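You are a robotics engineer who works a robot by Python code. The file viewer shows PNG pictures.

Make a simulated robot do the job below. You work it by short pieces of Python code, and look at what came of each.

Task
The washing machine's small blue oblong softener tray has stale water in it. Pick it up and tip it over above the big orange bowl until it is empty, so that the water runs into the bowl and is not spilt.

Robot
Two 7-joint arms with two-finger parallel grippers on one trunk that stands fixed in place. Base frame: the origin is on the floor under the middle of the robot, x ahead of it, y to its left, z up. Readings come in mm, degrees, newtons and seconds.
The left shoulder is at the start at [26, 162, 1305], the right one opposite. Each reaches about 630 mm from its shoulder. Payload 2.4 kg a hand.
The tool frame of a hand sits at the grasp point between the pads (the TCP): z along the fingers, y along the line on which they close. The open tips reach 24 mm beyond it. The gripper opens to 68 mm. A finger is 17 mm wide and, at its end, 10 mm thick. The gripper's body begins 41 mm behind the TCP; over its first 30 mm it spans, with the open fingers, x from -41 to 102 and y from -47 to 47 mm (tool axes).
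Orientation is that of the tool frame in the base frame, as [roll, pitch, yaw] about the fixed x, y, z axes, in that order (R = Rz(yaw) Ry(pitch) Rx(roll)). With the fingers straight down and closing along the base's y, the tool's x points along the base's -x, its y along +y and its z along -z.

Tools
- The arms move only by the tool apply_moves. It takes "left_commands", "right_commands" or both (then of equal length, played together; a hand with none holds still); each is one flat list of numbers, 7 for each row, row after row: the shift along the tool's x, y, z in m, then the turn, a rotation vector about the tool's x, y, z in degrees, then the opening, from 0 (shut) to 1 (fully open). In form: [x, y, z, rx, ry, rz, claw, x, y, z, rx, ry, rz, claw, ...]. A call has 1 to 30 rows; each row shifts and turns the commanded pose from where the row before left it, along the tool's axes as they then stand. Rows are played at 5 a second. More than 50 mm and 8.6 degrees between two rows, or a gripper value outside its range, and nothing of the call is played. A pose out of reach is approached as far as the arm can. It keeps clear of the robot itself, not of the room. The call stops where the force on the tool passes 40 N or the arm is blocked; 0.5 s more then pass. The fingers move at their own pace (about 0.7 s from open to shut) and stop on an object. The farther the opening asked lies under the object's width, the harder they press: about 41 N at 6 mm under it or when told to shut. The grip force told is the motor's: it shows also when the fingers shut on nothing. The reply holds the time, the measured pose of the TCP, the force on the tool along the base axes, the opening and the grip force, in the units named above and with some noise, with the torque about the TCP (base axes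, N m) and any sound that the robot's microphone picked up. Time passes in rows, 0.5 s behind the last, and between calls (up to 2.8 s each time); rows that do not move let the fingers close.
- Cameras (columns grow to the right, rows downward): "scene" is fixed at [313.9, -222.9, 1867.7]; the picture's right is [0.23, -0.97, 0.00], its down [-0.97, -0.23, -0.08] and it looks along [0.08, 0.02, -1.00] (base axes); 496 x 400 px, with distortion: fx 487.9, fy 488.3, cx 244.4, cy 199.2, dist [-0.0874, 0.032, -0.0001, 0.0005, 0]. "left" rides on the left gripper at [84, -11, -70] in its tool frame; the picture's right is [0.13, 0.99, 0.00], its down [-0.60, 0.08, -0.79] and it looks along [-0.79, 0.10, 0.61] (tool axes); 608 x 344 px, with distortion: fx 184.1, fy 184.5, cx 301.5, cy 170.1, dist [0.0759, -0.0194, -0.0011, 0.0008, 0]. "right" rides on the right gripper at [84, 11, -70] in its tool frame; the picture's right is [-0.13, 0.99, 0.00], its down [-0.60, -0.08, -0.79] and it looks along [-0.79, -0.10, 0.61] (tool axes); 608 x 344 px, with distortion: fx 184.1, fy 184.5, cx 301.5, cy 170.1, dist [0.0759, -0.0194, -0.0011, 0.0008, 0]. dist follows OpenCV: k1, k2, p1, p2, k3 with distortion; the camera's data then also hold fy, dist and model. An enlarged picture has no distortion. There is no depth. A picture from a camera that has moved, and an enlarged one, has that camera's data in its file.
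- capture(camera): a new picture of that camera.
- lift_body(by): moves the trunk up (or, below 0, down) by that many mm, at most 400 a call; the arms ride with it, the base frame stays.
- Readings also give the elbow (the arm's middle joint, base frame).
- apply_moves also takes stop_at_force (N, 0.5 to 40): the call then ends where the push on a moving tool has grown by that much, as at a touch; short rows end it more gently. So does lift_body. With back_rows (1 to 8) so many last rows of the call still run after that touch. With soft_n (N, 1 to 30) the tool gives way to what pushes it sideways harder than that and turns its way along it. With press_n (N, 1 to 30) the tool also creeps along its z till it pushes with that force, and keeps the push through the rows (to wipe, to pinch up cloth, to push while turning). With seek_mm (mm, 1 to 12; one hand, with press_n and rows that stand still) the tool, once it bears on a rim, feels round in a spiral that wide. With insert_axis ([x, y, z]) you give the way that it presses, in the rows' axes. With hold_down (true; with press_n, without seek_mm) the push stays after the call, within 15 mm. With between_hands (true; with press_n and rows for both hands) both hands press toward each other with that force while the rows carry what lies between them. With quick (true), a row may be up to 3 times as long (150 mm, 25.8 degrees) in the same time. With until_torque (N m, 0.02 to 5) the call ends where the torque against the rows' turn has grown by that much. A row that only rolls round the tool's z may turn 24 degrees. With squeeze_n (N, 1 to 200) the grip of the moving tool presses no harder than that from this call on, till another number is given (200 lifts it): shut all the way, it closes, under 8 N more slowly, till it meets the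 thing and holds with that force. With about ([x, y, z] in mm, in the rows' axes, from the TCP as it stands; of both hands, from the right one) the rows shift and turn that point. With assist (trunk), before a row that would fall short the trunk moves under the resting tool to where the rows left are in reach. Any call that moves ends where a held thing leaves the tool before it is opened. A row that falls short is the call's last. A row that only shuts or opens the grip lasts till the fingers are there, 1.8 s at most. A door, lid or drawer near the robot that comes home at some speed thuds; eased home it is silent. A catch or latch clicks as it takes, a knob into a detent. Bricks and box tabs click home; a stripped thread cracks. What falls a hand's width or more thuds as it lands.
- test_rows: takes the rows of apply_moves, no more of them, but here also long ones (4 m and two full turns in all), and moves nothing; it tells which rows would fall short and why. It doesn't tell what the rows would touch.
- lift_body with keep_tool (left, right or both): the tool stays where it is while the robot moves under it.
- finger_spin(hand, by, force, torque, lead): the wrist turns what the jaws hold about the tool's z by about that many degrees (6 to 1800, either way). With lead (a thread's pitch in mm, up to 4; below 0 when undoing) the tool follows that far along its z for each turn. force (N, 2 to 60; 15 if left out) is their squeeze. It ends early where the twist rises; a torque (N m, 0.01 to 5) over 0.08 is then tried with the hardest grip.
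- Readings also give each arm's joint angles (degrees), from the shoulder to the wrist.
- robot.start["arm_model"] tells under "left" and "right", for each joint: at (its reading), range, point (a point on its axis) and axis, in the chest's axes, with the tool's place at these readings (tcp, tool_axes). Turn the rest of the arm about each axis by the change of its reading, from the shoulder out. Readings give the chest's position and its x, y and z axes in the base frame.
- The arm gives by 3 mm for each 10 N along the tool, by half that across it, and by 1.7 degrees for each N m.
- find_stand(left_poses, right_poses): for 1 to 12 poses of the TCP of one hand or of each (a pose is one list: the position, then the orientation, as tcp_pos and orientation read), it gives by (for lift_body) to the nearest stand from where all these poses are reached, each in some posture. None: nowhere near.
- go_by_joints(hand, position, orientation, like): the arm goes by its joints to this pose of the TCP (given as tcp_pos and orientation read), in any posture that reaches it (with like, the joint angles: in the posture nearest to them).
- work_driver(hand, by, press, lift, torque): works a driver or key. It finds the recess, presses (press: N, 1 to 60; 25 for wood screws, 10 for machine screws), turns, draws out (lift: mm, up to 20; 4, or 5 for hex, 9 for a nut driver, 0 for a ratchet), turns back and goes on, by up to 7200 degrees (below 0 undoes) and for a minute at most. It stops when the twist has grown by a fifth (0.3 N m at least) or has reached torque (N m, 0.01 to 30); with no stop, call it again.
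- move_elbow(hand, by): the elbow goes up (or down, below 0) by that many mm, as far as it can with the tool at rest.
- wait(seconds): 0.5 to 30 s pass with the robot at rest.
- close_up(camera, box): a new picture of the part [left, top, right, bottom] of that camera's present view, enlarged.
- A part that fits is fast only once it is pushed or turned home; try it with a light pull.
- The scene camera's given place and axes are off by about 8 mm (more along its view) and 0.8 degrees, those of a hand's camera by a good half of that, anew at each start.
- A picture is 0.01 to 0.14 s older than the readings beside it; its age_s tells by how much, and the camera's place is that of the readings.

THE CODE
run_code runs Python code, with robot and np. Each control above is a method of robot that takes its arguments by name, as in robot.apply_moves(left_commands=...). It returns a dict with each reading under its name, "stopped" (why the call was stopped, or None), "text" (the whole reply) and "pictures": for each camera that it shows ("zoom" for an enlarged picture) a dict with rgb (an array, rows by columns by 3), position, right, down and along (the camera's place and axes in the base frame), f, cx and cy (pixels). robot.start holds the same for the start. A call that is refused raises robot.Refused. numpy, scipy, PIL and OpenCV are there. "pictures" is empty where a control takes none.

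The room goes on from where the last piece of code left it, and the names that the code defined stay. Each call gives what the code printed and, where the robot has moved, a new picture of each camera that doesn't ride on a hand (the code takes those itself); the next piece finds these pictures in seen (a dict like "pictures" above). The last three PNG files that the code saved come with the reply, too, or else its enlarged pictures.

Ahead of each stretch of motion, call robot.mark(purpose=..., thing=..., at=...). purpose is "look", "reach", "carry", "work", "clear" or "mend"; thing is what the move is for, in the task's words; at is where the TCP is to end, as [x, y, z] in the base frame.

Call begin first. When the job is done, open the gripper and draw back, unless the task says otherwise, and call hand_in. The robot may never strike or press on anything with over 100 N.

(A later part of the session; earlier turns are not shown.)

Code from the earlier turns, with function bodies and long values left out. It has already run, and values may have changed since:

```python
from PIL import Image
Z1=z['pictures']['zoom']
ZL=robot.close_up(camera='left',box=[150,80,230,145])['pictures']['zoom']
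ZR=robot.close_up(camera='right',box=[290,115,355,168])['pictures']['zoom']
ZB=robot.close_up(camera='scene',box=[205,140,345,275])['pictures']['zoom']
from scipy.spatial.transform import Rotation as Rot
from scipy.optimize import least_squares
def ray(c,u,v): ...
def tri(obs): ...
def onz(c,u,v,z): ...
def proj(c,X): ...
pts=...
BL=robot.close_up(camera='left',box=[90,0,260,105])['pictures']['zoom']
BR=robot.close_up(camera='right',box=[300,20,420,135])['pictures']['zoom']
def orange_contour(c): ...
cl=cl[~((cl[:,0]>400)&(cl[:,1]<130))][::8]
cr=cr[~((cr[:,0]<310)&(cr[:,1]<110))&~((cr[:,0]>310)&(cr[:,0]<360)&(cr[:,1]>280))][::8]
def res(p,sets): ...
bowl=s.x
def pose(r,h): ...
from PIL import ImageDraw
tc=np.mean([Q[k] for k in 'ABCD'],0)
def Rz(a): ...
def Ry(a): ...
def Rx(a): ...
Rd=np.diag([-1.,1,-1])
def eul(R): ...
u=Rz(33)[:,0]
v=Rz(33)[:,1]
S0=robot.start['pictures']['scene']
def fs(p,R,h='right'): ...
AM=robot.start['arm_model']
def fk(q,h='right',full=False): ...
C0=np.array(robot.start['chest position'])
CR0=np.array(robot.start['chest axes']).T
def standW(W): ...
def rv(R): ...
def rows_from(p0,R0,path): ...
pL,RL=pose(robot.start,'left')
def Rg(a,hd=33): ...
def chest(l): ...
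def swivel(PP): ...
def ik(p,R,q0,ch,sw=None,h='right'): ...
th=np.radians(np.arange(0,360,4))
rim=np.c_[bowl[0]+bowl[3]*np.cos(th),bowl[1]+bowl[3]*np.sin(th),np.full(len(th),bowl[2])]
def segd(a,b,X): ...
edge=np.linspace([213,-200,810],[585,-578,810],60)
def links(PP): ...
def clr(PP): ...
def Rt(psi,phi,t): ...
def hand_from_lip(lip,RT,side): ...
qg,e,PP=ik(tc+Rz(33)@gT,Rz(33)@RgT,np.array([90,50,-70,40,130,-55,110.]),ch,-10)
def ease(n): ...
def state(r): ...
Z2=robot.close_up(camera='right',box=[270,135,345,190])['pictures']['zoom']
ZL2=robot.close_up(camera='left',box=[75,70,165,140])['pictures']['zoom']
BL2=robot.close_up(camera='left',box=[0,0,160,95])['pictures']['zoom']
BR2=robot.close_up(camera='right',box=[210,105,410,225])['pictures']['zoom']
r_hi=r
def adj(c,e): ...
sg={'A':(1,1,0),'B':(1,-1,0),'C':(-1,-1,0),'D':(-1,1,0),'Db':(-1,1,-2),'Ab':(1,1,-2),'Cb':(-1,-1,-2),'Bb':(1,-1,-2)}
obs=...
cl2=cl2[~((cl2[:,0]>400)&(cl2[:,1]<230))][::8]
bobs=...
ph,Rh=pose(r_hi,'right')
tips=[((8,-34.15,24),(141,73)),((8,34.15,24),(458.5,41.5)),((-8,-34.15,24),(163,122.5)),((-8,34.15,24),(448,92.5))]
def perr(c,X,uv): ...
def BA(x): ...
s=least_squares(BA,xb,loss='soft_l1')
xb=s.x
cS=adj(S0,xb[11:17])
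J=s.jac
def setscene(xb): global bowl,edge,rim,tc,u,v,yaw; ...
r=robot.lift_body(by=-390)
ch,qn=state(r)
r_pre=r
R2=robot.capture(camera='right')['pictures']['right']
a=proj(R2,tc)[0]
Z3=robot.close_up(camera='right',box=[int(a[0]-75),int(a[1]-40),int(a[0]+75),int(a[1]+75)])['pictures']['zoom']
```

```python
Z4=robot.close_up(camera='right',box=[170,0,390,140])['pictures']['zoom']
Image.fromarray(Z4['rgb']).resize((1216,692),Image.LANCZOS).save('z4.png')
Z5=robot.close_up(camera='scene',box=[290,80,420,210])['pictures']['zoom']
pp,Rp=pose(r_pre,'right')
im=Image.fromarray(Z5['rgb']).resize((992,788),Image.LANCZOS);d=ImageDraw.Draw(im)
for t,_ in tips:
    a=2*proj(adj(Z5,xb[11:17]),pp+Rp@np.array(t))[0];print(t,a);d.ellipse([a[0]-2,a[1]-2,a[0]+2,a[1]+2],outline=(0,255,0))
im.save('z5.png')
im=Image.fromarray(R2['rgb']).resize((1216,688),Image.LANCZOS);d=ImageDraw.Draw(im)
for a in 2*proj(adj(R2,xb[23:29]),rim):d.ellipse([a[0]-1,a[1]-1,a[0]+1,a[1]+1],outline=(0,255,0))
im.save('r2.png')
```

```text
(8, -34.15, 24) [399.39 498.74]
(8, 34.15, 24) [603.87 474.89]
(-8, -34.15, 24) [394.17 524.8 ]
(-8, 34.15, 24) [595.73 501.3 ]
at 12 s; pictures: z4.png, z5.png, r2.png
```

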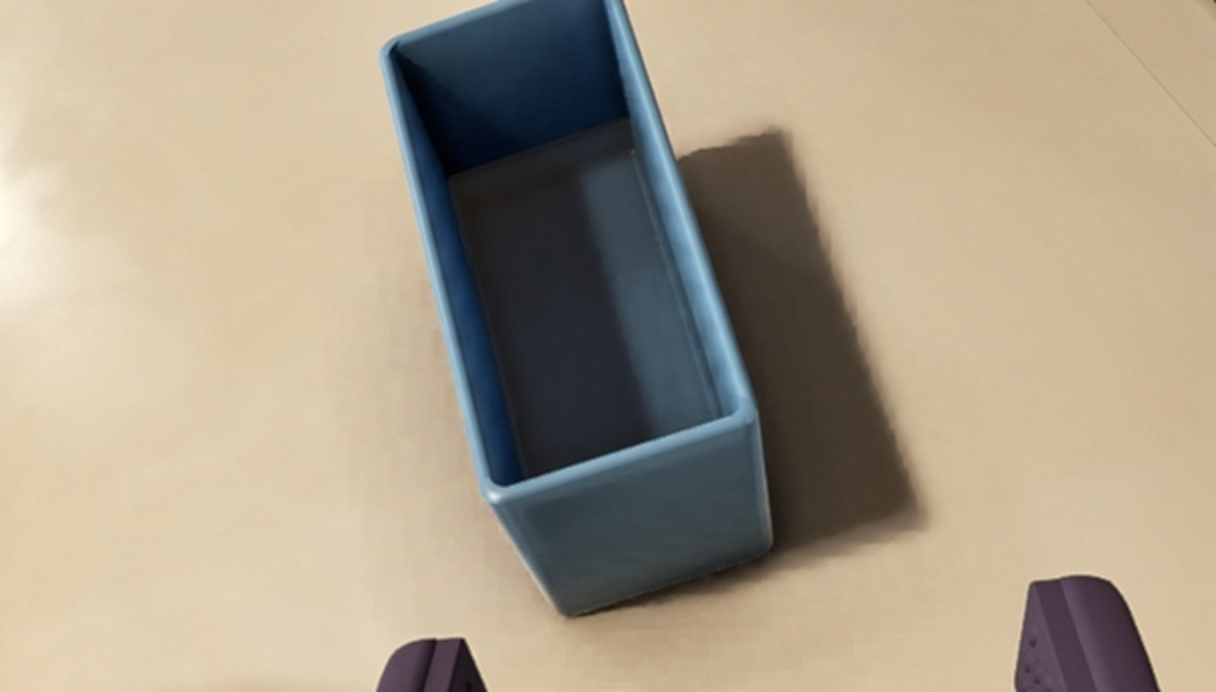

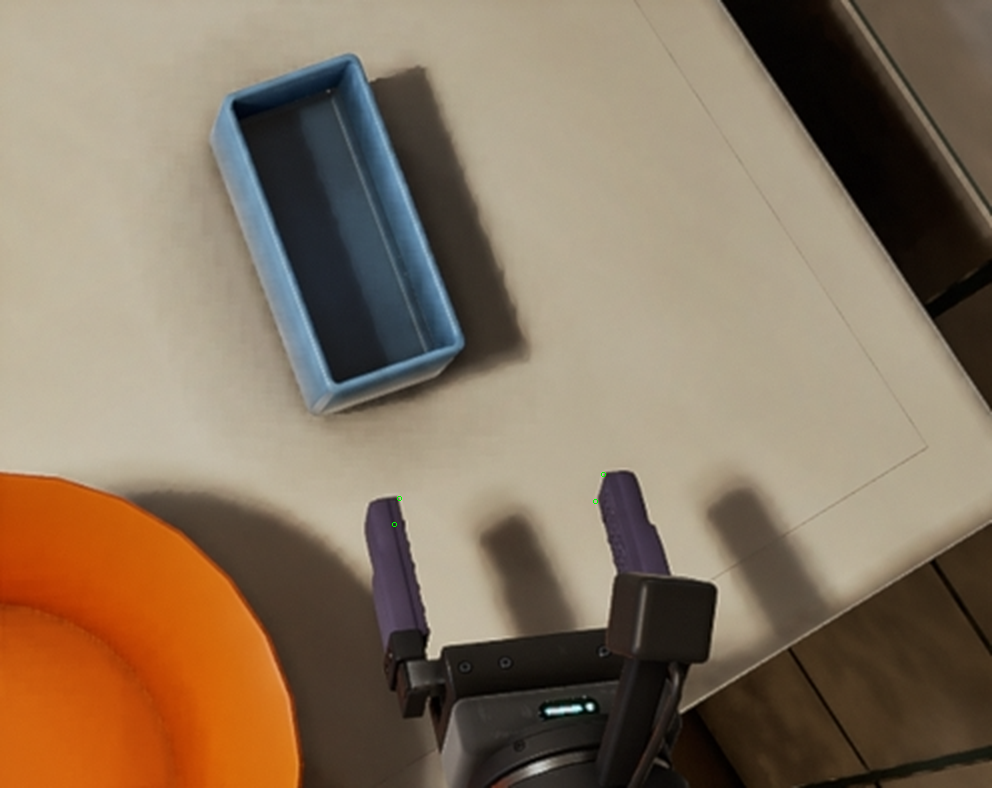

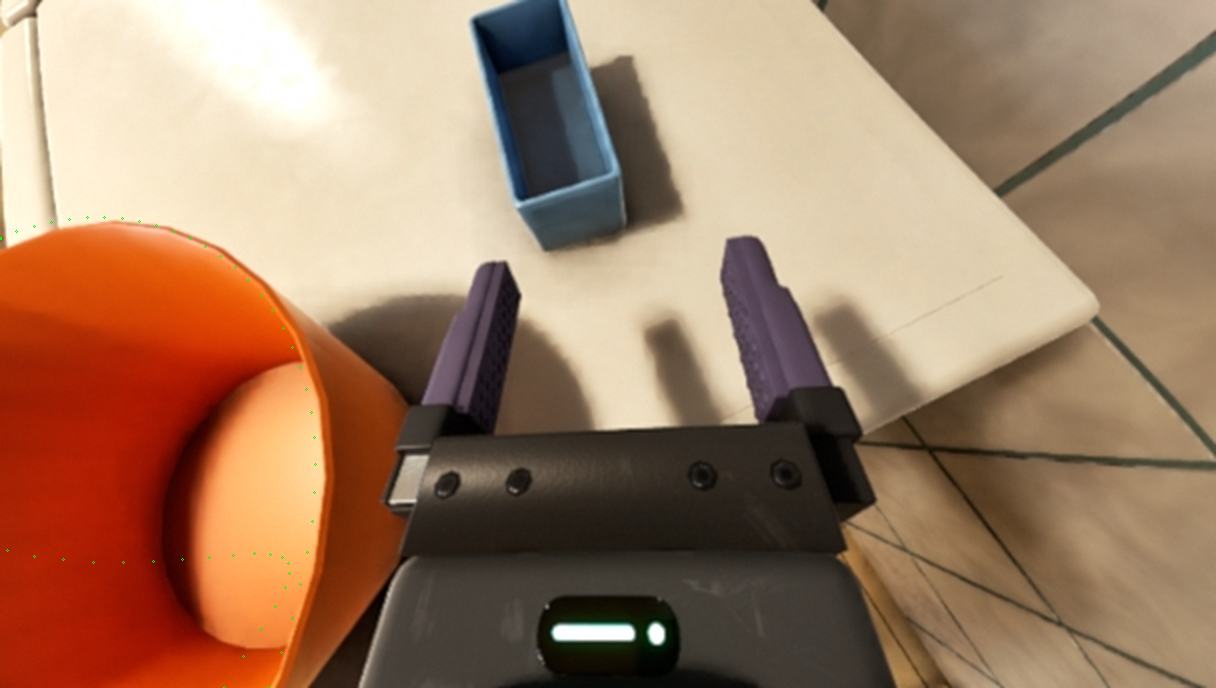

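```python
obs.append((Z4,2,{'A':(189.5,22),'D':(243.5,251.5),'C':(379,206),'Db':(282.5,309.5),'Cb':(387,275)}))
bobs.append((R2,2,np.array([(115,222),(200,241),(270,292),(305,350),(325,430),(324,540),(300,640),(30,238)],float)/2))
def BA2(x):
    return np.r_[BA(x),perr(adj(Z5,x[11:17]),pp+Rp@np.array(tips[0][0]),(199.5,248.5))/1.2,perr(adj(Z5,x[11:17]),pp+Rp@np.array(tips[1][0]),(302.3,236.5))/1.2]
s=least_squares(BA2,xb,loss='soft_l1');xb=s.x;print(xb[:7],xb[7:11]);print(xb[11:].reshape(3,6),np.std(s.fun));J=s.jac;print(np.sqrt(np.diag(np.linalg.inv(J.T@J)))[:11])
setscene(xb)
c=adj(Z4,xb[23:29])
for uv in ((225,89),(314,59),(316,75)):
    p,d=ray(c,*uv);t=((tc+(xb[4]/2-2.5)*u-p)@u)/(d@u);print('water/bottom',Rz(yaw).T@(p+t*d-tc))
A_G=68;gT=np.array([-42,0,-13.]);RgT=Ry(-A_G)@Rd@Rz(180)
pg=tc+Rz(yaw)@gT;RG=Rz(yaw)@RgT;print(pg)
def slerp(Ra,Rb,s):return Ra@Rot.from_rotvec(s*rv(Ra.T@Rb),degrees=True).as_matrix()
def sm(t):t=np.clip(t,0,1);return t*t*(3-2*t)
l0=Rz(yaw).T@(pp-tc);print(l0)
n=12;apath=[]
for i in range(1,n+1):
    t=i/n;l=l0+(gT-l0)*np.array([sm(t),sm(t/0.55),sm(t/0.95)])
    apath.append((tc+Rz(yaw)@l,slerp(Rp,RG,sm(t/0.75)),1))
q=qn.copy()
for p,R,g in apath:
    q,e,PP=ik(p,R,q,ch,-35);rl=(rim-p)@R
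    body=np.linalg.norm(np.maximum(np.abs(rl-[0,0,-60])-[20,56,50],0),axis=1).min()
    print((Rz(yaw).T@(p-tc)).round(),q.round(),round(e,1),round(np.linalg.norm(PP[5]-PP[1])),clr(PP),round(body))
print(robot.test_rows(right_commands=rows_from(pp,Rp,apath))['text'])
for phi,ps in ((55,(50,65,82)),(60,(55,70,85)),(45,(50,62,80))):
    path=[apath[5],apath[-1],(pg+[-25,-15,60],RG,1),(pg+[-70,0,115],Rz(5)@RG,1)]
    for t in (0,30,60,90,118):
        psi=np.interp(t,[0,60,118],ps);d=Rz(psi+phi)[:,0];lip=np.r_[bowl[:2],bowl[2]+np.interp(t,[0,50,118],[70,20,20])]-20*d
        path.append((*hand_from_lip(lip,Rt(psi,phi,t),1),1))
    print(phi,robot.test_rows(right_commands=rows_from(pp,Rp,path))['text'])
```

```text
[ 605.64 -318.24  862.72   32.8   111.31   49.39   45.12] [ 385.76 -244.81  907.88   99.37]
[[-2.3   0.95 -2.57  0.19 -1.06 -0.33]
 [-8.54 -2.8  -3.47  0.34 -0.19 -0.4 ]
 [-3.68  1.57  3.48  0.15 -0.27 -0.31]] 0.41016166462525383
[1.37 0.63 1.9  0.41 0.89 0.78 1.21 1.37 1.36 2.06 0.76]
water/bottom [ 53.16  21.61 -29.54]
water/bottom [ 53.16 -22.22 -29.64]
water/bottom [ 53.16 -21.54 -37.43]
[ 570.34 -340.99  849.72]
[-134.93   -3.65   42.08]
[-133.   -3.   41.] [ 64.  71. -17.  74. 100. -60. 148.] 0.0 399 [176, 115, 167, 134] 22
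[-128.   -3.   38.] [ 66.  70. -19.  73. 101. -60. 146.] 0.0 402 [174, 112, 163, 132] 22
[-120.   -2.   33.] [ 67.  69. -21.  71. 102. -60. 143.] 0.0 406 [170, 107, 157, 130] 21
[-111.   -1.   26.] [ 70.  67. -24.  68. 104. -60. 140.] 0.0 411 [164, 102, 149, 126] 21
[-100.   -1.   20.] [ 73.  65. -28.  64. 106. -61. 136.] 0.0 418 [157, 95, 139, 122] 21
[-88.  -0.  12.] [ 75.  62. -31.  60. 108. -61. 132.] 0.0 425 [148, 89, 128, 114] 22
[-77.  -0.   5.] [ 78.  60. -34.  56. 110. -61. 128.] 0.0 431 [139, 82, 116, 104] 24
[-66.   0.  -1.] [ 81.  57. -37.  51. 111. -61. 125.] 0.0 437 [129, 75, 105, 95] 25
[-57.   0.  -7.] [ 82.  55. -38.  48. 112. -61. 123.] 0.0 441 [120, 69, 95, 88] 25
[-49.   0. -11.] [ 83.  54. -40.  46. 112. -60. 121.] 0.0 444 [114, 64, 88, 82] 25
[-44.   0. -13.] [ 84.  52. -40.  45. 112. -60. 121.] 0.0 446 [109, 60, 83, 79] 26
[-42.   0. -13.] [ 84.  52. -41.  44. 112. -60. 121.] 0.0 446 [107, 59, 81, 78] 26
every row is in reach
55 every row is in reach
60 every row is in reach
45 every row is in reach
at 12 s; pictures: scene
```

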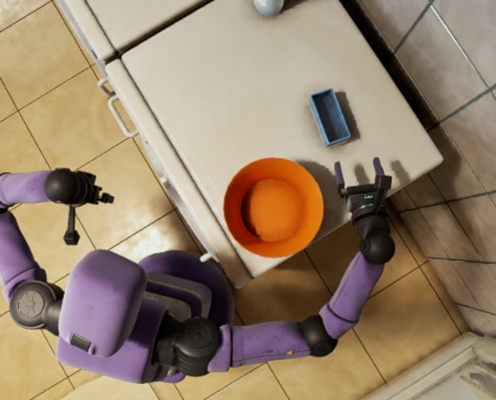

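```python
def follow(q,ch,p0,R0,path,h='right',sub=4):
    C,CR=ch;q=np.array(q,float);a,b=fk(q,h);off=C+CR@a-p0;out=[];rg=np.array(AM[h]['range'])
    for p,R,g in path:
        for k in range(1,sub+1):
            pt=p0+(p-p0)*k/sub+off;Rt_=slerp(R0,R,k/sub)
            for it in range(3):
                a,b,PP,AA=fk(q,h,True)
                J=np.r_[np.cross(AA,a-PP).T/1000,AA.T]
                e=np.r_[(CR.T@(pt-C)-a)/1000,np.radians(rv(CR.T@Rt_@b.T))]
                q=np.clip(q+np.degrees(J.T@np.linalg.solve(J@J.T+1e-5*np.eye(6),e)),rg[:,0],rg[:,1])
        p0,R0=p,R;out.append((q.copy(),C+fk(q,h,True)[2]@CR.T))
    return out
o=follow(robot.start['left_joint angles'],(C0,CR0),pL,RL,[(pL+s*np.array([0,170,0]),RL,1) for s in ease(7)],'left');print(o[-1][0],r_hi['left_joint angles'])
o=follow(qn,ch,pp,Rp,apath)
for q,PP in o[2::3]:print(q.round(),round(swivel(PP)),clr(PP))
for sw in (-50,-65,-80):
    q,e,PP=ik(pg,RG,o[-1][0],ch,sw);print(sw,clr(PP))
```

```text
[  82.88   44.65  -59.57  110.21   92.52 -115.     64.46] [98.8, 48.7, -80.2, 111.4, 100.1, -102.4, 64.2]
[ 66.  70. -21.  73. 102. -60. 145.] -34 [173, 108, 161, 132]
[ 72.  61. -23.  63. 103. -64. 135.] -40 [149, 87, 130, 113]
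[ 77.  53. -25.  52. 101. -65. 126.] -45 [122, 66, 98, 82]
[ 79.  50. -26.  48. 100. -64. 125.] -46 [111, 57, 86, 71]
-50 [103, 56, 78, 66]
-65 [99, 52, 74, 51]
-80 [92, 48, 69, 32]
at 12 s; pictures: none, as the robot has not moved
```

```python
robot.mark(purpose='reach',thing='blue softener tray',at=[float(x) for x in pg])
r=robot.apply_moves(right_commands=rows_from(pp,Rp,apath))
def show(r):
    print('stopped',r['stopped']);print('\n'.join(l for l in r['text'].split('\n') if not l.startswith('left')));return state(r)
ch,qn=show(r);r_g=r
p1,R1_=pose(r,'right');print(Rz(yaw).T@(p1-tc),rv(RG.T@R1_))
R3=robot.capture(camera='right')['pictures']['right'];Image.fromarray(R3['rgb']).resize((1216,688),Image.LANCZOS).save('r3.png')
z=robot.close_up(camera='scene',box=[210,70,440,290])['pictures']['zoom'];Image.fromarray(z['rgb']).resize((992,788),Image.LANCZOS).save('z6.png')
```

```text
stopped None
time: 14.4
right_tcp_pos: [572.9, -342.2, 849.9]
right_orientation: [-179.6, -68.1, 32.3]
right_wrist_force: [0.5, -0.1, 0.2]
right_torque: [0.0, -0.02, 0.01]
right_gripper_width: 68.3
right_grip_force: 0.0
right_joint angles: [79.2, 49.3, -25.1, 47.3, 99.2, -64.5, 124.3]
right_elbow: [240.9, -336.6, 863.5]
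right joints allow a turn about the tool's z of: [50.0, -290.0]
trunk travel left (down, up): [-128.0, 722.0]
chest position: [66.5, -0.6, 916.4]
chest axes: [[0.9675, 0.0003, -0.253], [0.0, 1.0, 0.0009], [0.253, -0.0009, 0.9675]]
S [  81.21 -159.8   913.08] E [ 240.14 -333.92  864.75] W [ 437.69 -421.92  916.39] D 442 swivel -47 clr [109, 56, 83, 71] fkerr [-5.32  3.19  4.79]
[-40.5   -2.41 -12.82] [-0.07  0.1   0.19]
at 14 s; pictures: scene, r3.png, z6.png
```

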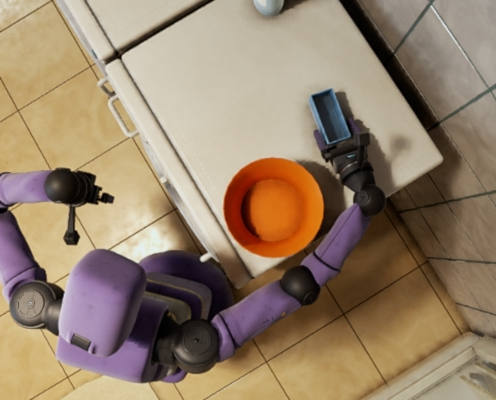

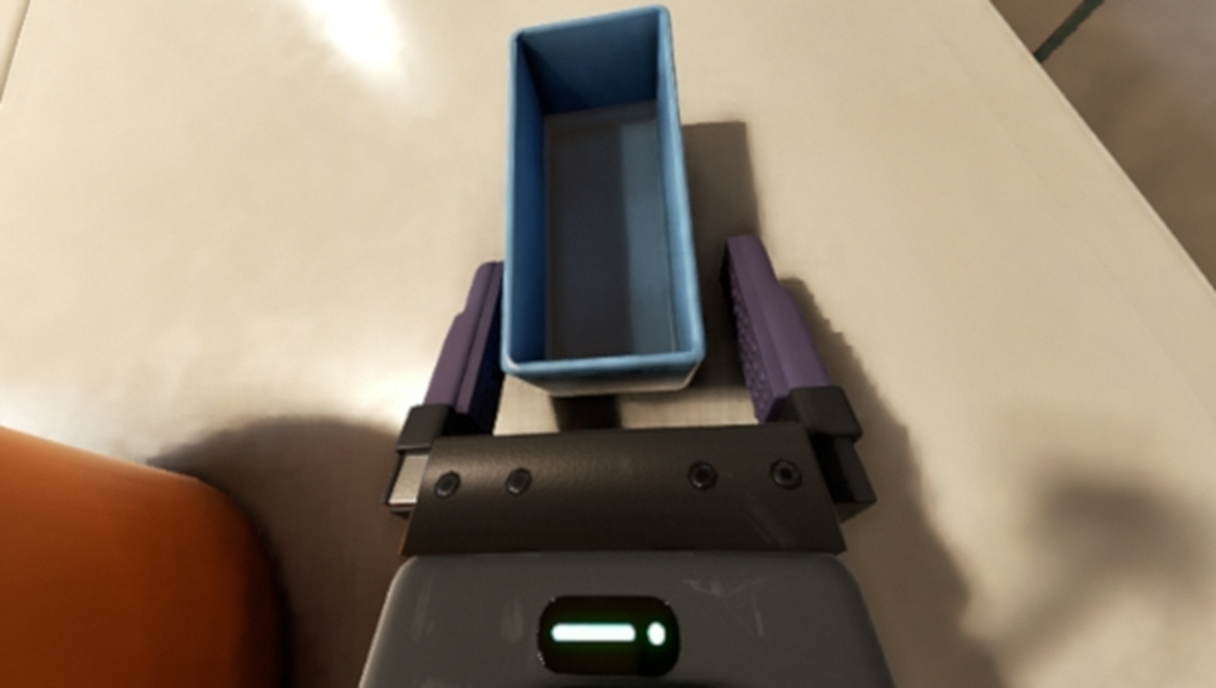

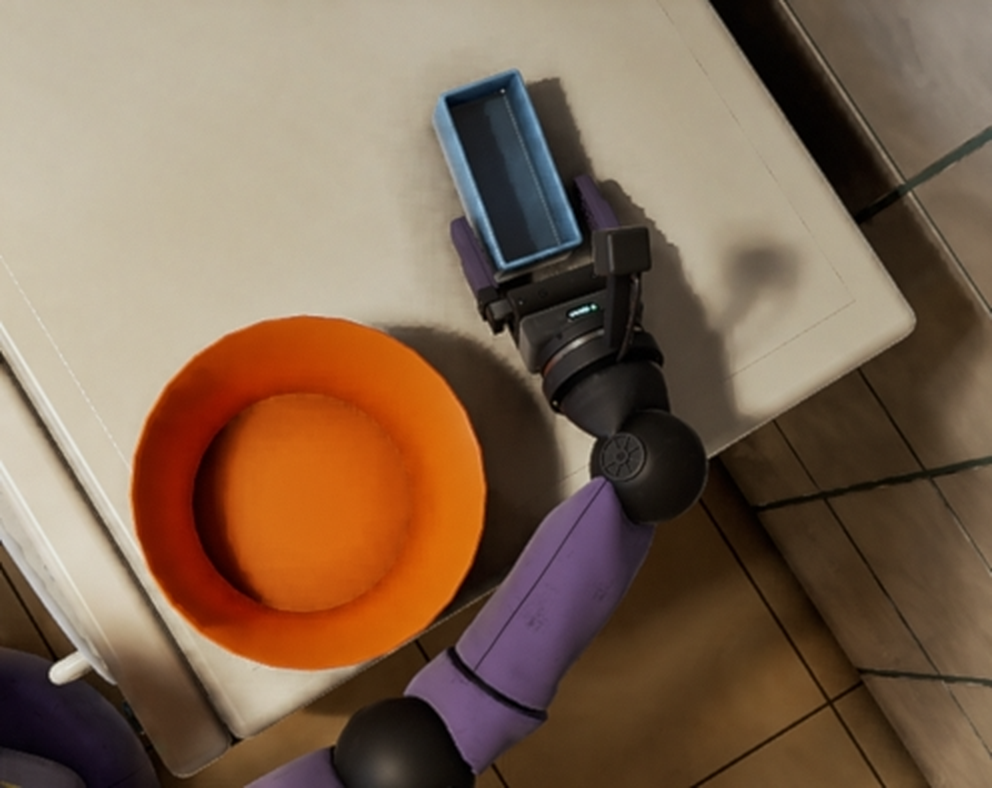

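```python
robot.mark(purpose='reach',thing='blue softener tray',at=[float(x) for x in p1+2*v])
r=robot.apply_moves(right_commands=rows_from(p1,R1_,[(p1+2*v,R1_,0)]*5),squeeze_n=32)
ch,qn=show(r);r_g=r;p1,R1_=pose(r,'right');print(Rz(yaw).T@(p1-tc),rv(RG.T@R1_))
R4=robot.capture(camera='right')['pictures']['right']
def draw_tray(c,ctr,RT,name,sc=2):
    im=Image.fromarray(c['rgb']);im=im.resize((im.width*sc,im.height*sc),Image.LANCZOS);d=ImageDraw.Draw(im)
    X=np.array([ctr+RT@(np.array(sg[k])*xb[4:7]/2) for k in sg])
    for a in sc*proj(c,X):d.ellipse([a[0]-2,a[1]-2,a[0]+2,a[1]+2],outline=(0,255,0))
    im.save(name)
draw_tray(adj(R4,xb[23:29]),tc,Rz(yaw),'r4.png')
```

```text
stopped None
time: 15.7
right_tcp_pos: [570.7, -340.1, 849.5]
right_orientation: [179.7, -68.5, 32.9]
right_wrist_force: [-0.8, 0.2, 0.5]
right_mean force: [-0.25, -0.17, 0.38]
right_torque: [0.09, -0.08, -0.02]
right_gripper_width: 50.7
right_grip_force: 32.9
right_joint angles: [78.0, 49.7, -24.7, 49.0, 99.5, -63.7, 124.8]
right_elbow: [237.3, -336.7, 862.2]
right joints allow a turn about the tool's z of: [50.0, -290.0]
trunk travel left (down, up): [-128.0, 722.0]
chest position: [66.5, -0.6, 916.4]
chest axes: [[0.9675, 0.0002, -0.2529], [0.0, 1.0, 0.0009], [0.2529, -0.0009, 0.9675]]
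S [  81.21 -159.8   913.08] E [ 237.92 -335.2   862.12] W [ 436.39 -420.23  915.18] D 440 swivel -47 clr [112, 57, 87, 70] fkerr [-3.9   2.75  5.06]
[-41.21   0.55 -13.22] [-0.21  0.5  -0.04]
at 16 s; pictures: scene, r4.png
```

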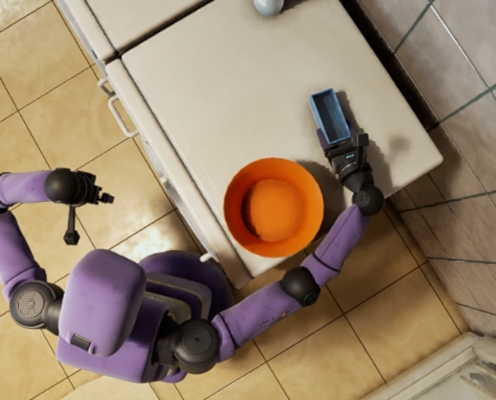

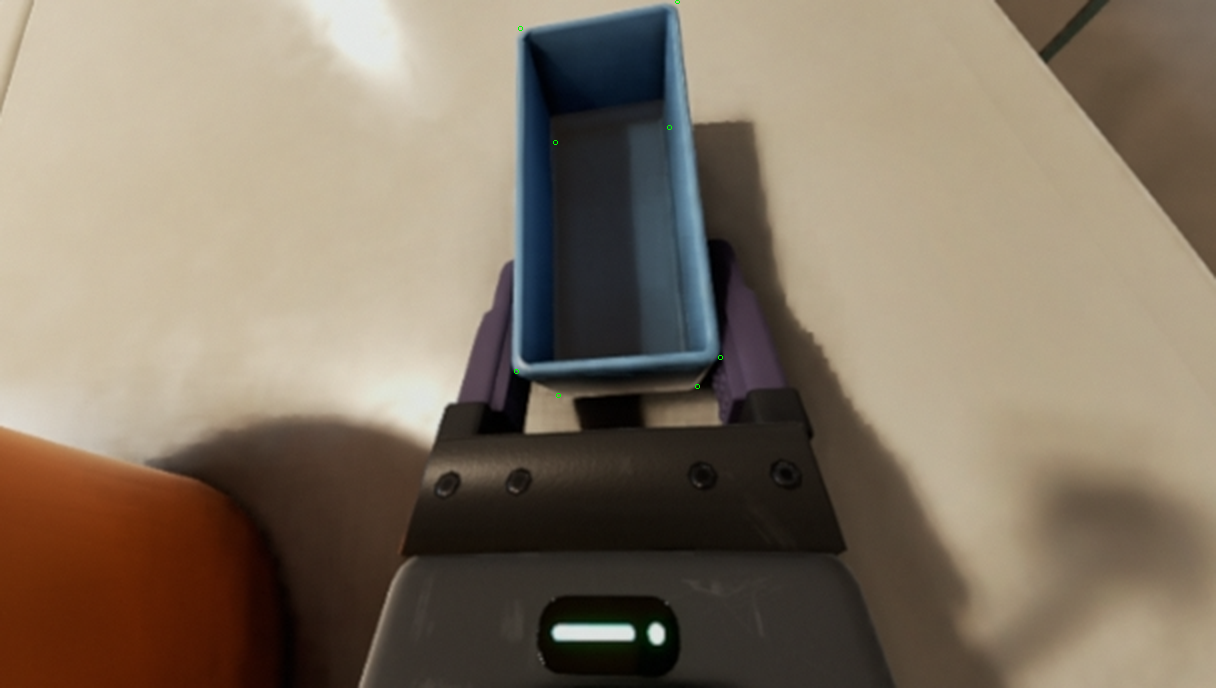

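```python
from scipy.interpolate import PchipInterpolator
gT=Rz(yaw).T@(p1-tc);gT[1]=0;RgT=Ry(-68.3)@Rd@Rz(180)
def boxpts(lo,hi,n=5):
    return np.array(np.meshgrid(*[np.linspace(a,b,n) for a,b in zip(lo,hi)])).reshape(3,-1).T
trayT=(boxpts([-56,-25.5,-45],[56,25.5,0],7)-gT)@RgT
an=np.radians(np.arange(0,360,20))
handT=np.r_[boxpts([-41,-18,-90],[20,18,-41]),boxpts([-20,-47,-80],[20,47,-35]),boxpts([-9,-38,-35],[9,38,24]),boxpts([20,-5,-90],[102,27,-55]),np.concatenate([np.c_[40*np.cos(an),40*np.sin(an),np.full(18,z)] for z in (-90,-110,-135,-166)])]
wall=np.concatenate([np.c_[bowl[0]+rr*np.cos(th),bowl[1]+rr*np.sin(th),np.full(len(th),zz)] for rr,zz in zip(np.linspace(bowl[3]+1,72,6),np.linspace(bowl[2],818,6))])
from scipy.spatial import cKDTree
wt=cKDTree(wall)
def report(path,q,p0,R0,step=2):
    o=follow(q,ch,p0,R0,path)
    for i,((p,R,g),(q,PP)) in enumerate(zip(path,o)):
        if i%step==step-1 or i==len(path)-1:
            print(i,p.round(),q.round(),'D',round(np.linalg.norm(PP[5]-PP[1])),'sw',round(swivel(PP)),clr(PP),'tray',round(wt.query(p+trayT@R.T)[0].min()),'hand',round(wt.query(p+handT@R.T)[0].min()),'E',PP[3].round())
    return o[-1][0]
PHI=52
def pour_pose(t):
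    psi=float(PchipInterpolator([0,60,120],[56,70,84])(t));d=Rz(psi+PHI)[:,0]
    h=float(PchipInterpolator([0,30,60,90,120],[70,52,28,15,14])(t))
    lip=np.r_[bowl[:2],bowl[2]+h]-np.interp(t,[0,60,120],[18,18,12])*d+np.array([6,0,0])
    return hand_from_lip(lip,Rt(psi,PHI,t),1)
pe,Re=pour_pose(0);print(pe)
def bez(P,s):
    P=np.array(P,float)
    while len(P)>1:P=P[:-1]*(1-s)+P[1:]*s
    return P[0]
CP=[p1,p1+[-3,-3,50],[545,-358,975],[460,-365,975],pe]
n=22
cpath=[(bez(CP,sm(i/n)),slerp(R1_,Re,sm((i/n-0.3)/0.7)),0) for i in range(1,n+1)]
qe=report(cpath,qn,p1,R1_)
ppath=[(*pour_pose(t),0) for t in np.arange(5,121,5)]
report(ppath,qe,pe,Re)
print(robot.test_rows(right_commands=rows_from(p1,R1_,cpath[1::2]+ppath[1::2]))['text'])
```

```text
[ 363.56 -354.    964.66]
1 [ 570. -340.  854.] [ 79.  50. -25.  49.  99. -64. 125.] D 441 sw -47 [110, 56, 85, 73] tray 87 hand 38 E [ 239. -335.  865.]
3 [ 569. -342.  868.] [ 81.  50. -25.  49.  99. -66. 127.] D 441 sw -48 [107, 54, 82, 80] tray 82 hand 36 E [ 239. -336.  871.]
5 [ 564. -344.  889.] [ 84.  51. -26.  50.  98. -68. 130.] D 440 sw -49 [105, 57, 81, 91] tray 74 hand 34 E [ 238. -339.  880.]
7 [ 553. -348.  914.] [ 87.  53. -26.  51.  98. -71. 132.] D 438 sw -50 [105, 66, 84, 103] tray 67 hand 33 E [ 234. -344.  891.]
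9 [ 533. -353.  938.] [ 90.  55. -26.  52.  99. -77. 133.] D 436 sw -52 [110, 81, 91, 110] tray 54 hand 36 E [ 228. -350.  901.]
11 [ 504. -356.  956.] [ 91.  59. -24.  55. 103. -83. 134.] D 432 sw -53 [124, 101, 107, 117] tray 39 hand 42 E [ 215. -360.  905.]
13 [ 469. -359.  966.] [ 87.  65. -21.  61. 109. -87. 135.] D 424 sw -52 [144, 124, 130, 125] tray 30 hand 41 E [ 195. -372.  904.]
15 [ 431. -359.  969.] [ 80.  71. -16.  67. 117. -90. 135.] D 413 sw -49 [167, 150, 159, 135] tray 29 hand 44 E [ 168. -384.  902.]
17 [ 397. -357.  968.] [ 68.  79. -10.  73. 128. -90. 132.] D 402 sw -41 [189, 174, 191, 146] tray 28 hand 43 E [ 137. -394.  904.]
19 [ 373. -355.  966.] [ 50.  95. -11.  77. 151. -83. 120.] D 394 sw -17 [209, 197, 233, 163] tray 26 hand 41 E [  93. -399.  941.]
21 [ 364. -354.  965.] [ 53.  99. -19.  78. 156. -82. 116.] D 391 sw -12 [212, 201, 244, 165] tray 25 hand 40 E [  83. -397.  951.]
1 [ 368. -356.  973.] [ 32.  99.   7.  75. 149. -86. 113.] D 397 sw -15 [209, 207, 234, 164] tray 30 hand 43 E [  94. -396.  959.]
3 [ 372. -356.  980.] [ 25. 104.  11.  74. 149. -85. 105.] D 399 sw -9 [210, 213, 237, 166] tray 32 hand 43 E [  95. -390.  981.]
5 [ 376. -353.  987.] [ 24. 107.  13.  76. 146. -83.  99.] D 396 sw -7 [211, 218, 241, 167] tray 35 hand 44 E [  94. -386.  994.]
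7 [ 377. -349.  991.] [ 26. 109.  13.  79. 141. -81.  95.] D 387 sw -8 [212, 220, 245, 167] tray 35 hand 44 E [  90. -384.  999.]
9 [ 378. -342.  994.] [ 30. 109.  12.  85. 135. -79.  92.] D 375 sw -9 [213, 220, 250, 167] tray 34 hand 44 E [  85. -384.  999.]
11 [ 376. -335.  996.] [ 35. 108.  11.  92. 128. -76.  90.] D 358 sw -12 [214, 219, 255, 167] tray 35 hand 45 E [  78. -386.  996.]
13 [ 373. -325.  998.] [ 42. 106.   8.  99. 121. -74.  90.] D 338 sw -15 [214, 215, 258, 167] tray 36 hand 47 E [  72. -388.  988.]
15 [ 369. -315.  999.] [ 51. 103.   4. 107. 112. -73.  90.] D 316 sw -20 [214, 209, 258, 167] tray 37 hand 50 E [  69. -392.  974.]
17 [ 362. -305. 1000.] [ 65. 101.  -6. 115. 105. -73.  88.] D 292 sw -24 [215, 204, 260, 166] tray 38 hand 54 E [  65. -395.  960.]
19 [ 355. -295. 1001.] [ 76. 105. -18. 123. 103. -65.  85.] D 267 sw -20 [217, 201, 278, 167] tray 42 hand 59 E [  44. -392.  962.]
21 [ 347. -286.  999.] [ 83. 111. -27. 130.  99. -56.  82.] D 241 sw -16 [217, 193, 298, 168] tray 48 hand 60 E [  20. -387.  962.]
23 [ 339. -278.  995.] [ 89. 117. -35. 138.  93. -46.  79.] D 215 sw -13 [217, 184, 317, 168] tray 55 hand 47 E [  -4. -380.  959.]
every row is in reach
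at 16 s; pictures: scene
```

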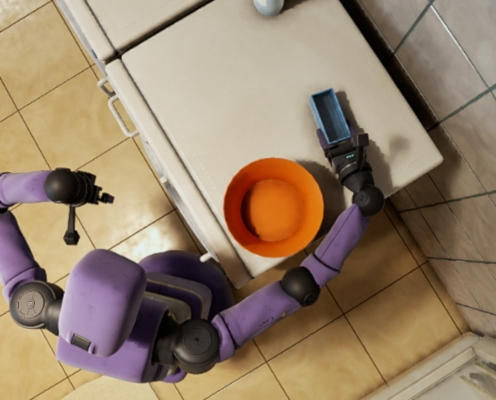

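```python
G=boxpts([-52.5,-22,-41],[52.5,22,0],50)
for phi in (45,52):
    print(phi,[(t,round(105*44*41/1000*np.mean((G-[52.5,22,0])@Rt(0,phi,t)[2]<0))) for t in range(20,95,5)])
def mk(PHI,ps,T=116):
    def pour_pose(t):
        psi=float(PchipInterpolator([0,60,T],ps)(t));d=Rz(psi+PHI)[:,0]
        h=float(PchipInterpolator([0,30,60,90,T],[72,48,22,12,12])(t))
        lip=np.r_[bowl[:2],bowl[2]+h]-np.interp(t,[0,60,T],[18,18,12])*d+np.array([6,0,0])
        return hand_from_lip(lip,Rt(psi,PHI,t),1)
    return pour_pose
def carry(pour_pose,ps,PHI,t0,s):
    pe,Re=pour_pose(t0);psi=float(PchipInterpolator([0,60,116],ps)(t0))
    CP=[p1,p1+[-2,-8,50],[545,-365,975],[465,-368,985],pe]
    return bez(CP,sm(s)),Rt(yaw+(psi-yaw)*sm((s-0.3)/0.7),PHI,t0*sm((s-0.55)/0.45))@RgT,0
for PHI,ps in ((52,(62,72,86)),(45,(60,68,82)),(45,(62,74,92)),(58,(64,78,90))):
    f=mk(PHI,ps);print('=====',PHI,ps)
    path=[carry(f,ps,PHI,15,s) for s in np.arange(1,9)/8]+[(*f(t),0) for t in (30,45,60,75,90,105,116)]
    path+=path[-2::-1]+[(p1,R1_,0)]
    report(path,qn,p1,R1_,3)
    print(robot.test_rows(right_commands=rows_from(p1,R1_,path))['text'])
```

```text
45 [(20, 101), (25, 77), (30, 57), (35, 43), (40, 32), (45, 24), (50, 17), (55, 12), (60, 8), (65, 6), (70, 4), (75, 2), (80, 1), (85, 0), (90, 0)]
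52 [(20, 106), (25, 83), (30, 62), (35, 46), (40, 34), (45, 25), (50, 18), (55, 12), (60, 9), (65, 6), (70, 4), (75, 2), (80, 1), (85, 0), (90, 0)]
===== 52 (62, 72, 86)
2 [ 552. -353.  918.] [ 90.  52. -27.  47.  97. -73. 130.] D 442 sw -52 [99, 67, 79, 104] tray 68 hand 38 E [ 238. -342.  897.]
5 [ 431. -362.  978.] [  96.   65.  -22.   55.  109. -103.  125.] D 432 sw -58 [141, 135, 131, 129] tray 31 hand 50 E [ 195. -372.  921.]
8 [ 382. -354.  983.] [  93.   72.  -20.   71.  110. -109.  113.] D 405 sw -56 [165, 163, 161, 139] tray 31 hand 40 E [ 167. -385.  922.]
11 [ 373. -321.  994.] [ 86.  82. -16. 103. 100. -95.  94.] D 329 sw -45 [191, 180, 199, 151] tray 35 hand 44 E [ 129. -395.  924.]
14 [ 344. -283.  995.] [ 91. 113. -36. 133.  99. -50.  74.] D 232 sw -17 [217, 186, 307, 168] tray 51 hand 51 E [   8. -386.  953.]
17 [ 373. -321.  994.] [ 83.  80. -11. 103.  98. -97.  95.] D 329 sw -48 [187, 175, 192, 148] tray 35 hand 44 E [ 136. -394.  920.]
20 [ 382. -354.  983.] [  92.   70.  -16.   71.  107. -111.  114.] D 405 sw -59 [161, 158, 156, 136] tray 31 hand 40 E [ 171. -383.  919.]
23 [ 431. -362.  978.] [  95.   63.  -18.   55.  107. -104.  126.] D 432 sw -61 [137, 131, 127, 126] tray 31 hand 50 E [ 198. -370.  918.]
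26 [ 552. -353.  918.] [ 89.  51. -23.  47.  94. -75. 130.] D 442 sw -55 [96, 64, 76, 100] tray 68 hand 38 E [ 240. -340.  895.]
29 [ 571. -340.  850.] [ 77.  48. -21.  49.  96. -65. 125.] D 441 sw -51 [110, 56, 85, 66] tray 88 hand 39 E [ 240. -332.  860.]
every row is in reach
===== 45 (60, 68, 82)
2 [ 552. -353.  918.] [ 90.  52. -27.  48.  97. -73. 130.] D 442 sw -52 [100, 67, 79, 104] tray 68 hand 38 E [ 237. -342.  897.]
5 [ 428. -362.  979.] [  94.   67.  -22.   59.  110. -101.  128.] D 427 sw -56 [148, 141, 138, 131] tray 31 hand 51 E [ 188. -376.  918.]
8 [ 374. -353.  986.] [  95.   73.  -20.   75.  108. -110.  119.] D 398 sw -56 [168, 168, 166, 141] tray 31 hand 44 E [ 162. -386.  924.]
11 [ 368. -313. 1001.] [ 100.   73.  -24.  105.   90. -110.  107.] D 323 sw -51 [168, 161, 166, 142] tray 35 hand 52 E [ 162. -386.  932.]
14 [ 343. -265. 1001.] [ 94.  85. -21. 138.  78. -94.  97.] D 215 sw -36 [196, 176, 211, 154] tray 52 hand 56 E [ 117. -397.  932.]
17 [ 368. -313. 1001.] [ 100.   73.  -24.  105.   89. -110.  107.] D 323 sw -52 [167, 161, 166, 142] tray 35 hand 52 E [ 163. -385.  931.]
20 [ 374. -353.  986.] [  94.   73.  -20.   75.  108. -111.  119.] D 398 sw -56 [168, 167, 165, 140] tray 31 hand 44 E [ 163. -386.  924.]
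23 [ 428. -362.  979.] [  93.   66.  -21.   59.  110. -101.  129.] D 427 sw -57 [147, 140, 138, 130] tray 31 hand 51 E [ 188. -375.  917.]
26 [ 552. -353.  918.] [ 90.  52. -26.  48.  97. -74. 130.] D 442 sw -52 [99, 67, 78, 103] tray 68 hand 38 E [ 238. -342.  897.]
29 [ 571. -340.  850.] [ 78.  49. -24.  49.  99. -64. 125.] D 441 sw -48 [111, 56, 86, 69] tray 88 hand 39 E [ 239. -335.  862.]
every row is in reach
===== 45 (62, 74, 92)
2 [ 552. -353.  918.] [ 90.  52. -27.  47.  97. -73. 130.] D 443 sw -52 [99, 67, 79, 104] tray 68 hand 38 E [ 238. -342.  898.]
5 [ 431. -363.  979.] [  97.   64.  -23.   54.  109. -104.  126.] D 434 sw -58 [139, 134, 129, 129] tray 31 hand 51 E [ 196. -371.  923.]
8 [ 382. -354.  986.] [  99.   69.  -23.   69.  106. -114.  115.] D 410 sw -59 [156, 156, 151, 137] tray 31 hand 44 E [ 177. -380.  929.]
11 [ 377. -315. 1001.] [ 100.   72.  -24.   99.   92. -109.   98.] D 338 sw -52 [165, 158, 162, 141] tray 35 hand 52 E [ 166. -384.  931.]
14 [ 348. -273. 1001.] [ 88. 100. -23. 133.  90. -71.  83.] D 233 sw -27 [215, 193, 263, 165] tray 51 hand 56 E [  60. -397.  945.]
17 [ 377. -315. 1001.] [  99.   71.  -22.   99.   91. -110.   98.] D 338 sw -54 [161, 154, 158, 139] tray 35 hand 52 E [ 171. -383.  929.]
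20 [ 382. -354.  986.] [  98.   68.  -20.   69.  105. -115.  115.] D 410 sw -60 [153, 152, 148, 135] tray 31 hand 44 E [ 180. -379.  927.]
23 [ 431. -363.  979.] [  96.   63.  -20.   54.  107. -105.  126.] D 434 sw -61 [136, 131, 126, 127] tray 31 hand 51 E [ 199. -370.  921.]
26 [ 552. -353.  918.] [ 89.  51. -24.  47.  95. -75. 130.] D 443 sw -54 [97, 65, 76, 101] tray 68 hand 38 E [ 239. -340.  896.]
29 [ 571. -340.  850.] [ 78.  49. -22.  49.  97. -65. 125.] D 441 sw -50 [111, 56, 86, 67] tray 88 hand 39 E [ 240. -333.  860.]
every row is in reach
===== 58 (64, 78, 90)
2 [ 552. -353.  918.] [ 90.  52. -27.  47.  97. -74. 130.] D 443 sw -52 [99, 67, 78, 104] tray 69 hand 38 E [ 238. -342.  898.]
5 [ 436. -362.  977.] [  99.   62.  -24.   49.  108. -105.  121.] D 440 sw -60 [130, 126, 121, 127] tray 31 hand 49 E [ 204. -366.  926.]
8 [ 393. -354.  980.] [  95.   68.  -20.   64.  110. -111.  105.] D 418 sw -58 [153, 150, 146, 134] tray 28 hand 37 E [ 181. -379.  922.]
11 [ 383. -327.  988.] [ 72.  85.  -9.  95. 111. -86.  78.] D 349 sw -40 [197, 182, 210, 154] tray 33 hand 36 E [ 117. -398.  921.]
14 [ 350. -299.  989.] [ 92. 117. -48. 124. 128. -39.  38.] D 264 sw -12 [217, 178, 315, 168] tray 51 hand 45 E [  -2. -382.  950.]
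17 [ 383. -327.  988.] [ 45.  97.   6.  95. 123. -75.  72.] D 349 sw -24 [210, 197, 240, 164] tray 33 hand 36 E [  88. -397.  953.]
20 [ 393. -354.  980.] [  6. 113.  17.  64. 161. -87.  81.] D 418 sw 6 [204, 208, 221, 167] tray 28 hand 37 E [ 121. -377. 1009.]
23 [ 436. -362.  977.] [-21. 114.  41.  49. 164. -87. 101.] D 440 sw 5 [183, 181, 179, 161] tray 31 hand 49 E [ 163. -372.  992.]
26 [ 552. -353.  918.] [-50. 121.  60.  47. 164. -54. 112.] D 443 sw 12 [140, 104, 118, 146] tray 69 hand 38 E [ 214. -354.  964.]
29 [ 571. -340.  850.] [-66. 121.  72.  49. 164. -46. 105.] D 441 sw 11 [122, 65, 96, 103] tray 88 hand 39 E [ 225. -352.  930.]
every row is in reach
at 16 s; pictures: scene
```

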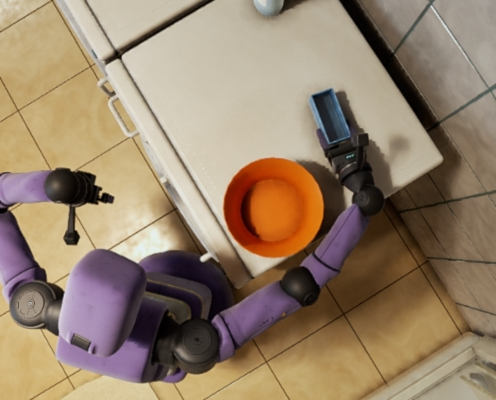

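```python
PHI=46;PS=(59,68,83);T=114
def pour_pose(t):
    psi=float(PchipInterpolator([0,60,116],PS)(t));d=Rz(psi+PHI)[:,0]
    h=float(PchipInterpolator([0,30,60,90,116],[70,39,15,9,9])(t))
    lip=np.r_[bowl[:2],bowl[2]+h]-np.interp(t,[0,60,116],[20,18,12])*d+np.array([6,0,0])
    return hand_from_lip(lip,Rt(psi,PHI,t),1)
n=20
cpath=[carry(pour_pose,PS,PHI,8,i/n) for i in range(1,n+1)]
qe=report(cpath,qn,p1,R1_,2)
tr=robot.test_rows(right_commands=rows_from(p1,R1_,cpath+[(*pour_pose(t),0) for t in (20,35,50,65,80,95,105,T)]))['text'];print(tr)
assert tr.startswith('every')
robot.mark(purpose='carry',thing='blue softener tray, to above the orange bowl',at=[float(x) for x in cpath[-1][0]])
r=robot.apply_moves(right_commands=rows_from(p1,R1_,cpath));ch,qn=show(r)
p2,R2_=pose(r,'right');print(p2-cpath[-1][0],rv(cpath[-1][1].T@R2_))
R5=robot.capture(camera='right')['pictures']['right']
RT=R2_@RgT.T;draw_tray(adj(R5,xb[23:29]),p2-RT@gT,RT,'r5.png')
z=robot.close_up(camera='scene',box=[190,120,400,300])['pictures']['zoom'];Image.fromarray(z['rgb']).resize((992,788),Image.LANCZOS).save('z7.png')
```

```text
1 [ 570. -341.  855.] [ 80.  50. -25.  48.  99. -65. 125.] D 442 sw -48 [108, 55, 83, 73] tray 87 hand 39 E [ 240. -335.  866.]
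3 [ 568. -344.  872.] [ 83.  50. -26.  47.  98. -67. 127.] D 442 sw -49 [104, 54, 79, 82] tray 81 hand 38 E [ 241. -336.  875.]
5 [ 562. -349.  896.] [ 87.  51. -26.  48.  97. -70. 129.] D 442 sw -50 [100, 59, 77, 95] tray 75 hand 36 E [ 240. -339.  887.]
7 [ 547. -354.  925.] [ 91.  53. -27.  48.  98. -75. 131.] D 442 sw -52 [100, 71, 80, 106] tray 65 hand 39 E [ 236. -344.  901.]
9 [ 522. -360.  950.] [ 95.  55. -26.  48.  99. -82. 130.] D 442 sw -55 [106, 88, 90, 113] tray 51 hand 46 E [ 229. -350.  912.]
11 [ 487. -363.  967.] [ 95.  59. -24.  51. 104. -90. 130.] D 438 sw -56 [122, 109, 108, 120] tray 40 hand 45 E [ 214. -360.  916.]
13 [ 446. -363.  974.] [ 92.  65. -21.  57. 110. -96. 131.] D 429 sw -55 [144, 133, 132, 128] tray 31 hand 48 E [ 193. -373.  913.]
15 [ 408. -362.  973.] [ 85.  72. -17.  64. 117. -99. 129.] D 417 sw -52 [166, 158, 159, 136] tray 28 hand 46 E [ 168. -384.  909.]
17 [ 380. -360.  969.] [  77.   78.  -14.   70.  125. -100.  127.] D 407 sw -46 [184, 177, 184, 145] tray 28 hand 42 E [ 144. -392.  909.]
19 [ 370. -359.  967.] [ 72.  81. -12.  72. 128. -99. 125.] D 403 sw -43 [191, 185, 195, 149] tray 25 hand 38 E [ 132. -395.  912.]
every row is in reach
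stopped None
time: 20.2
right_tcp_pos: [370.5, -357.9, 969.1]
right_orientation: [168.5, -62.2, 70.4]
right_wrist_force: [-0.7, 0.2, -0.1]
right_torque: [0.03, 0.0, -0.02]
right_gripper_width: 50.7
right_grip_force: 32.9
right_joint angles: [73.3, 80.4, -12.8, 72.1, 128.1, -99.4, 125.5]
right_elbow: [133.7, -398.6, 908.6]
right joints allow a turn about the tool's z of: [50.0, -300.0]
trunk travel left (down, up): [-128.0, 722.0]
chest position: [66.1, -1.7, 915.4]
chest axes: [[0.9674, 0.0003, -0.2532], [0.0, 1.0, 0.0014], [0.2532, -0.0014, 0.9674]]
S [  80.81 -160.9   911.99] E [ 133.16 -395.79  910.55] W [ 286.14 -479.69 1048.36] D 403 swivel -43 clr [190, 185, 195, 148] fkerr [-4.33  2.38  3.58]
[0.68 1.   1.73] [ 0.3  -0.04  0.31]
at 20 s; pictures: scene, r5.png, z7.png
```

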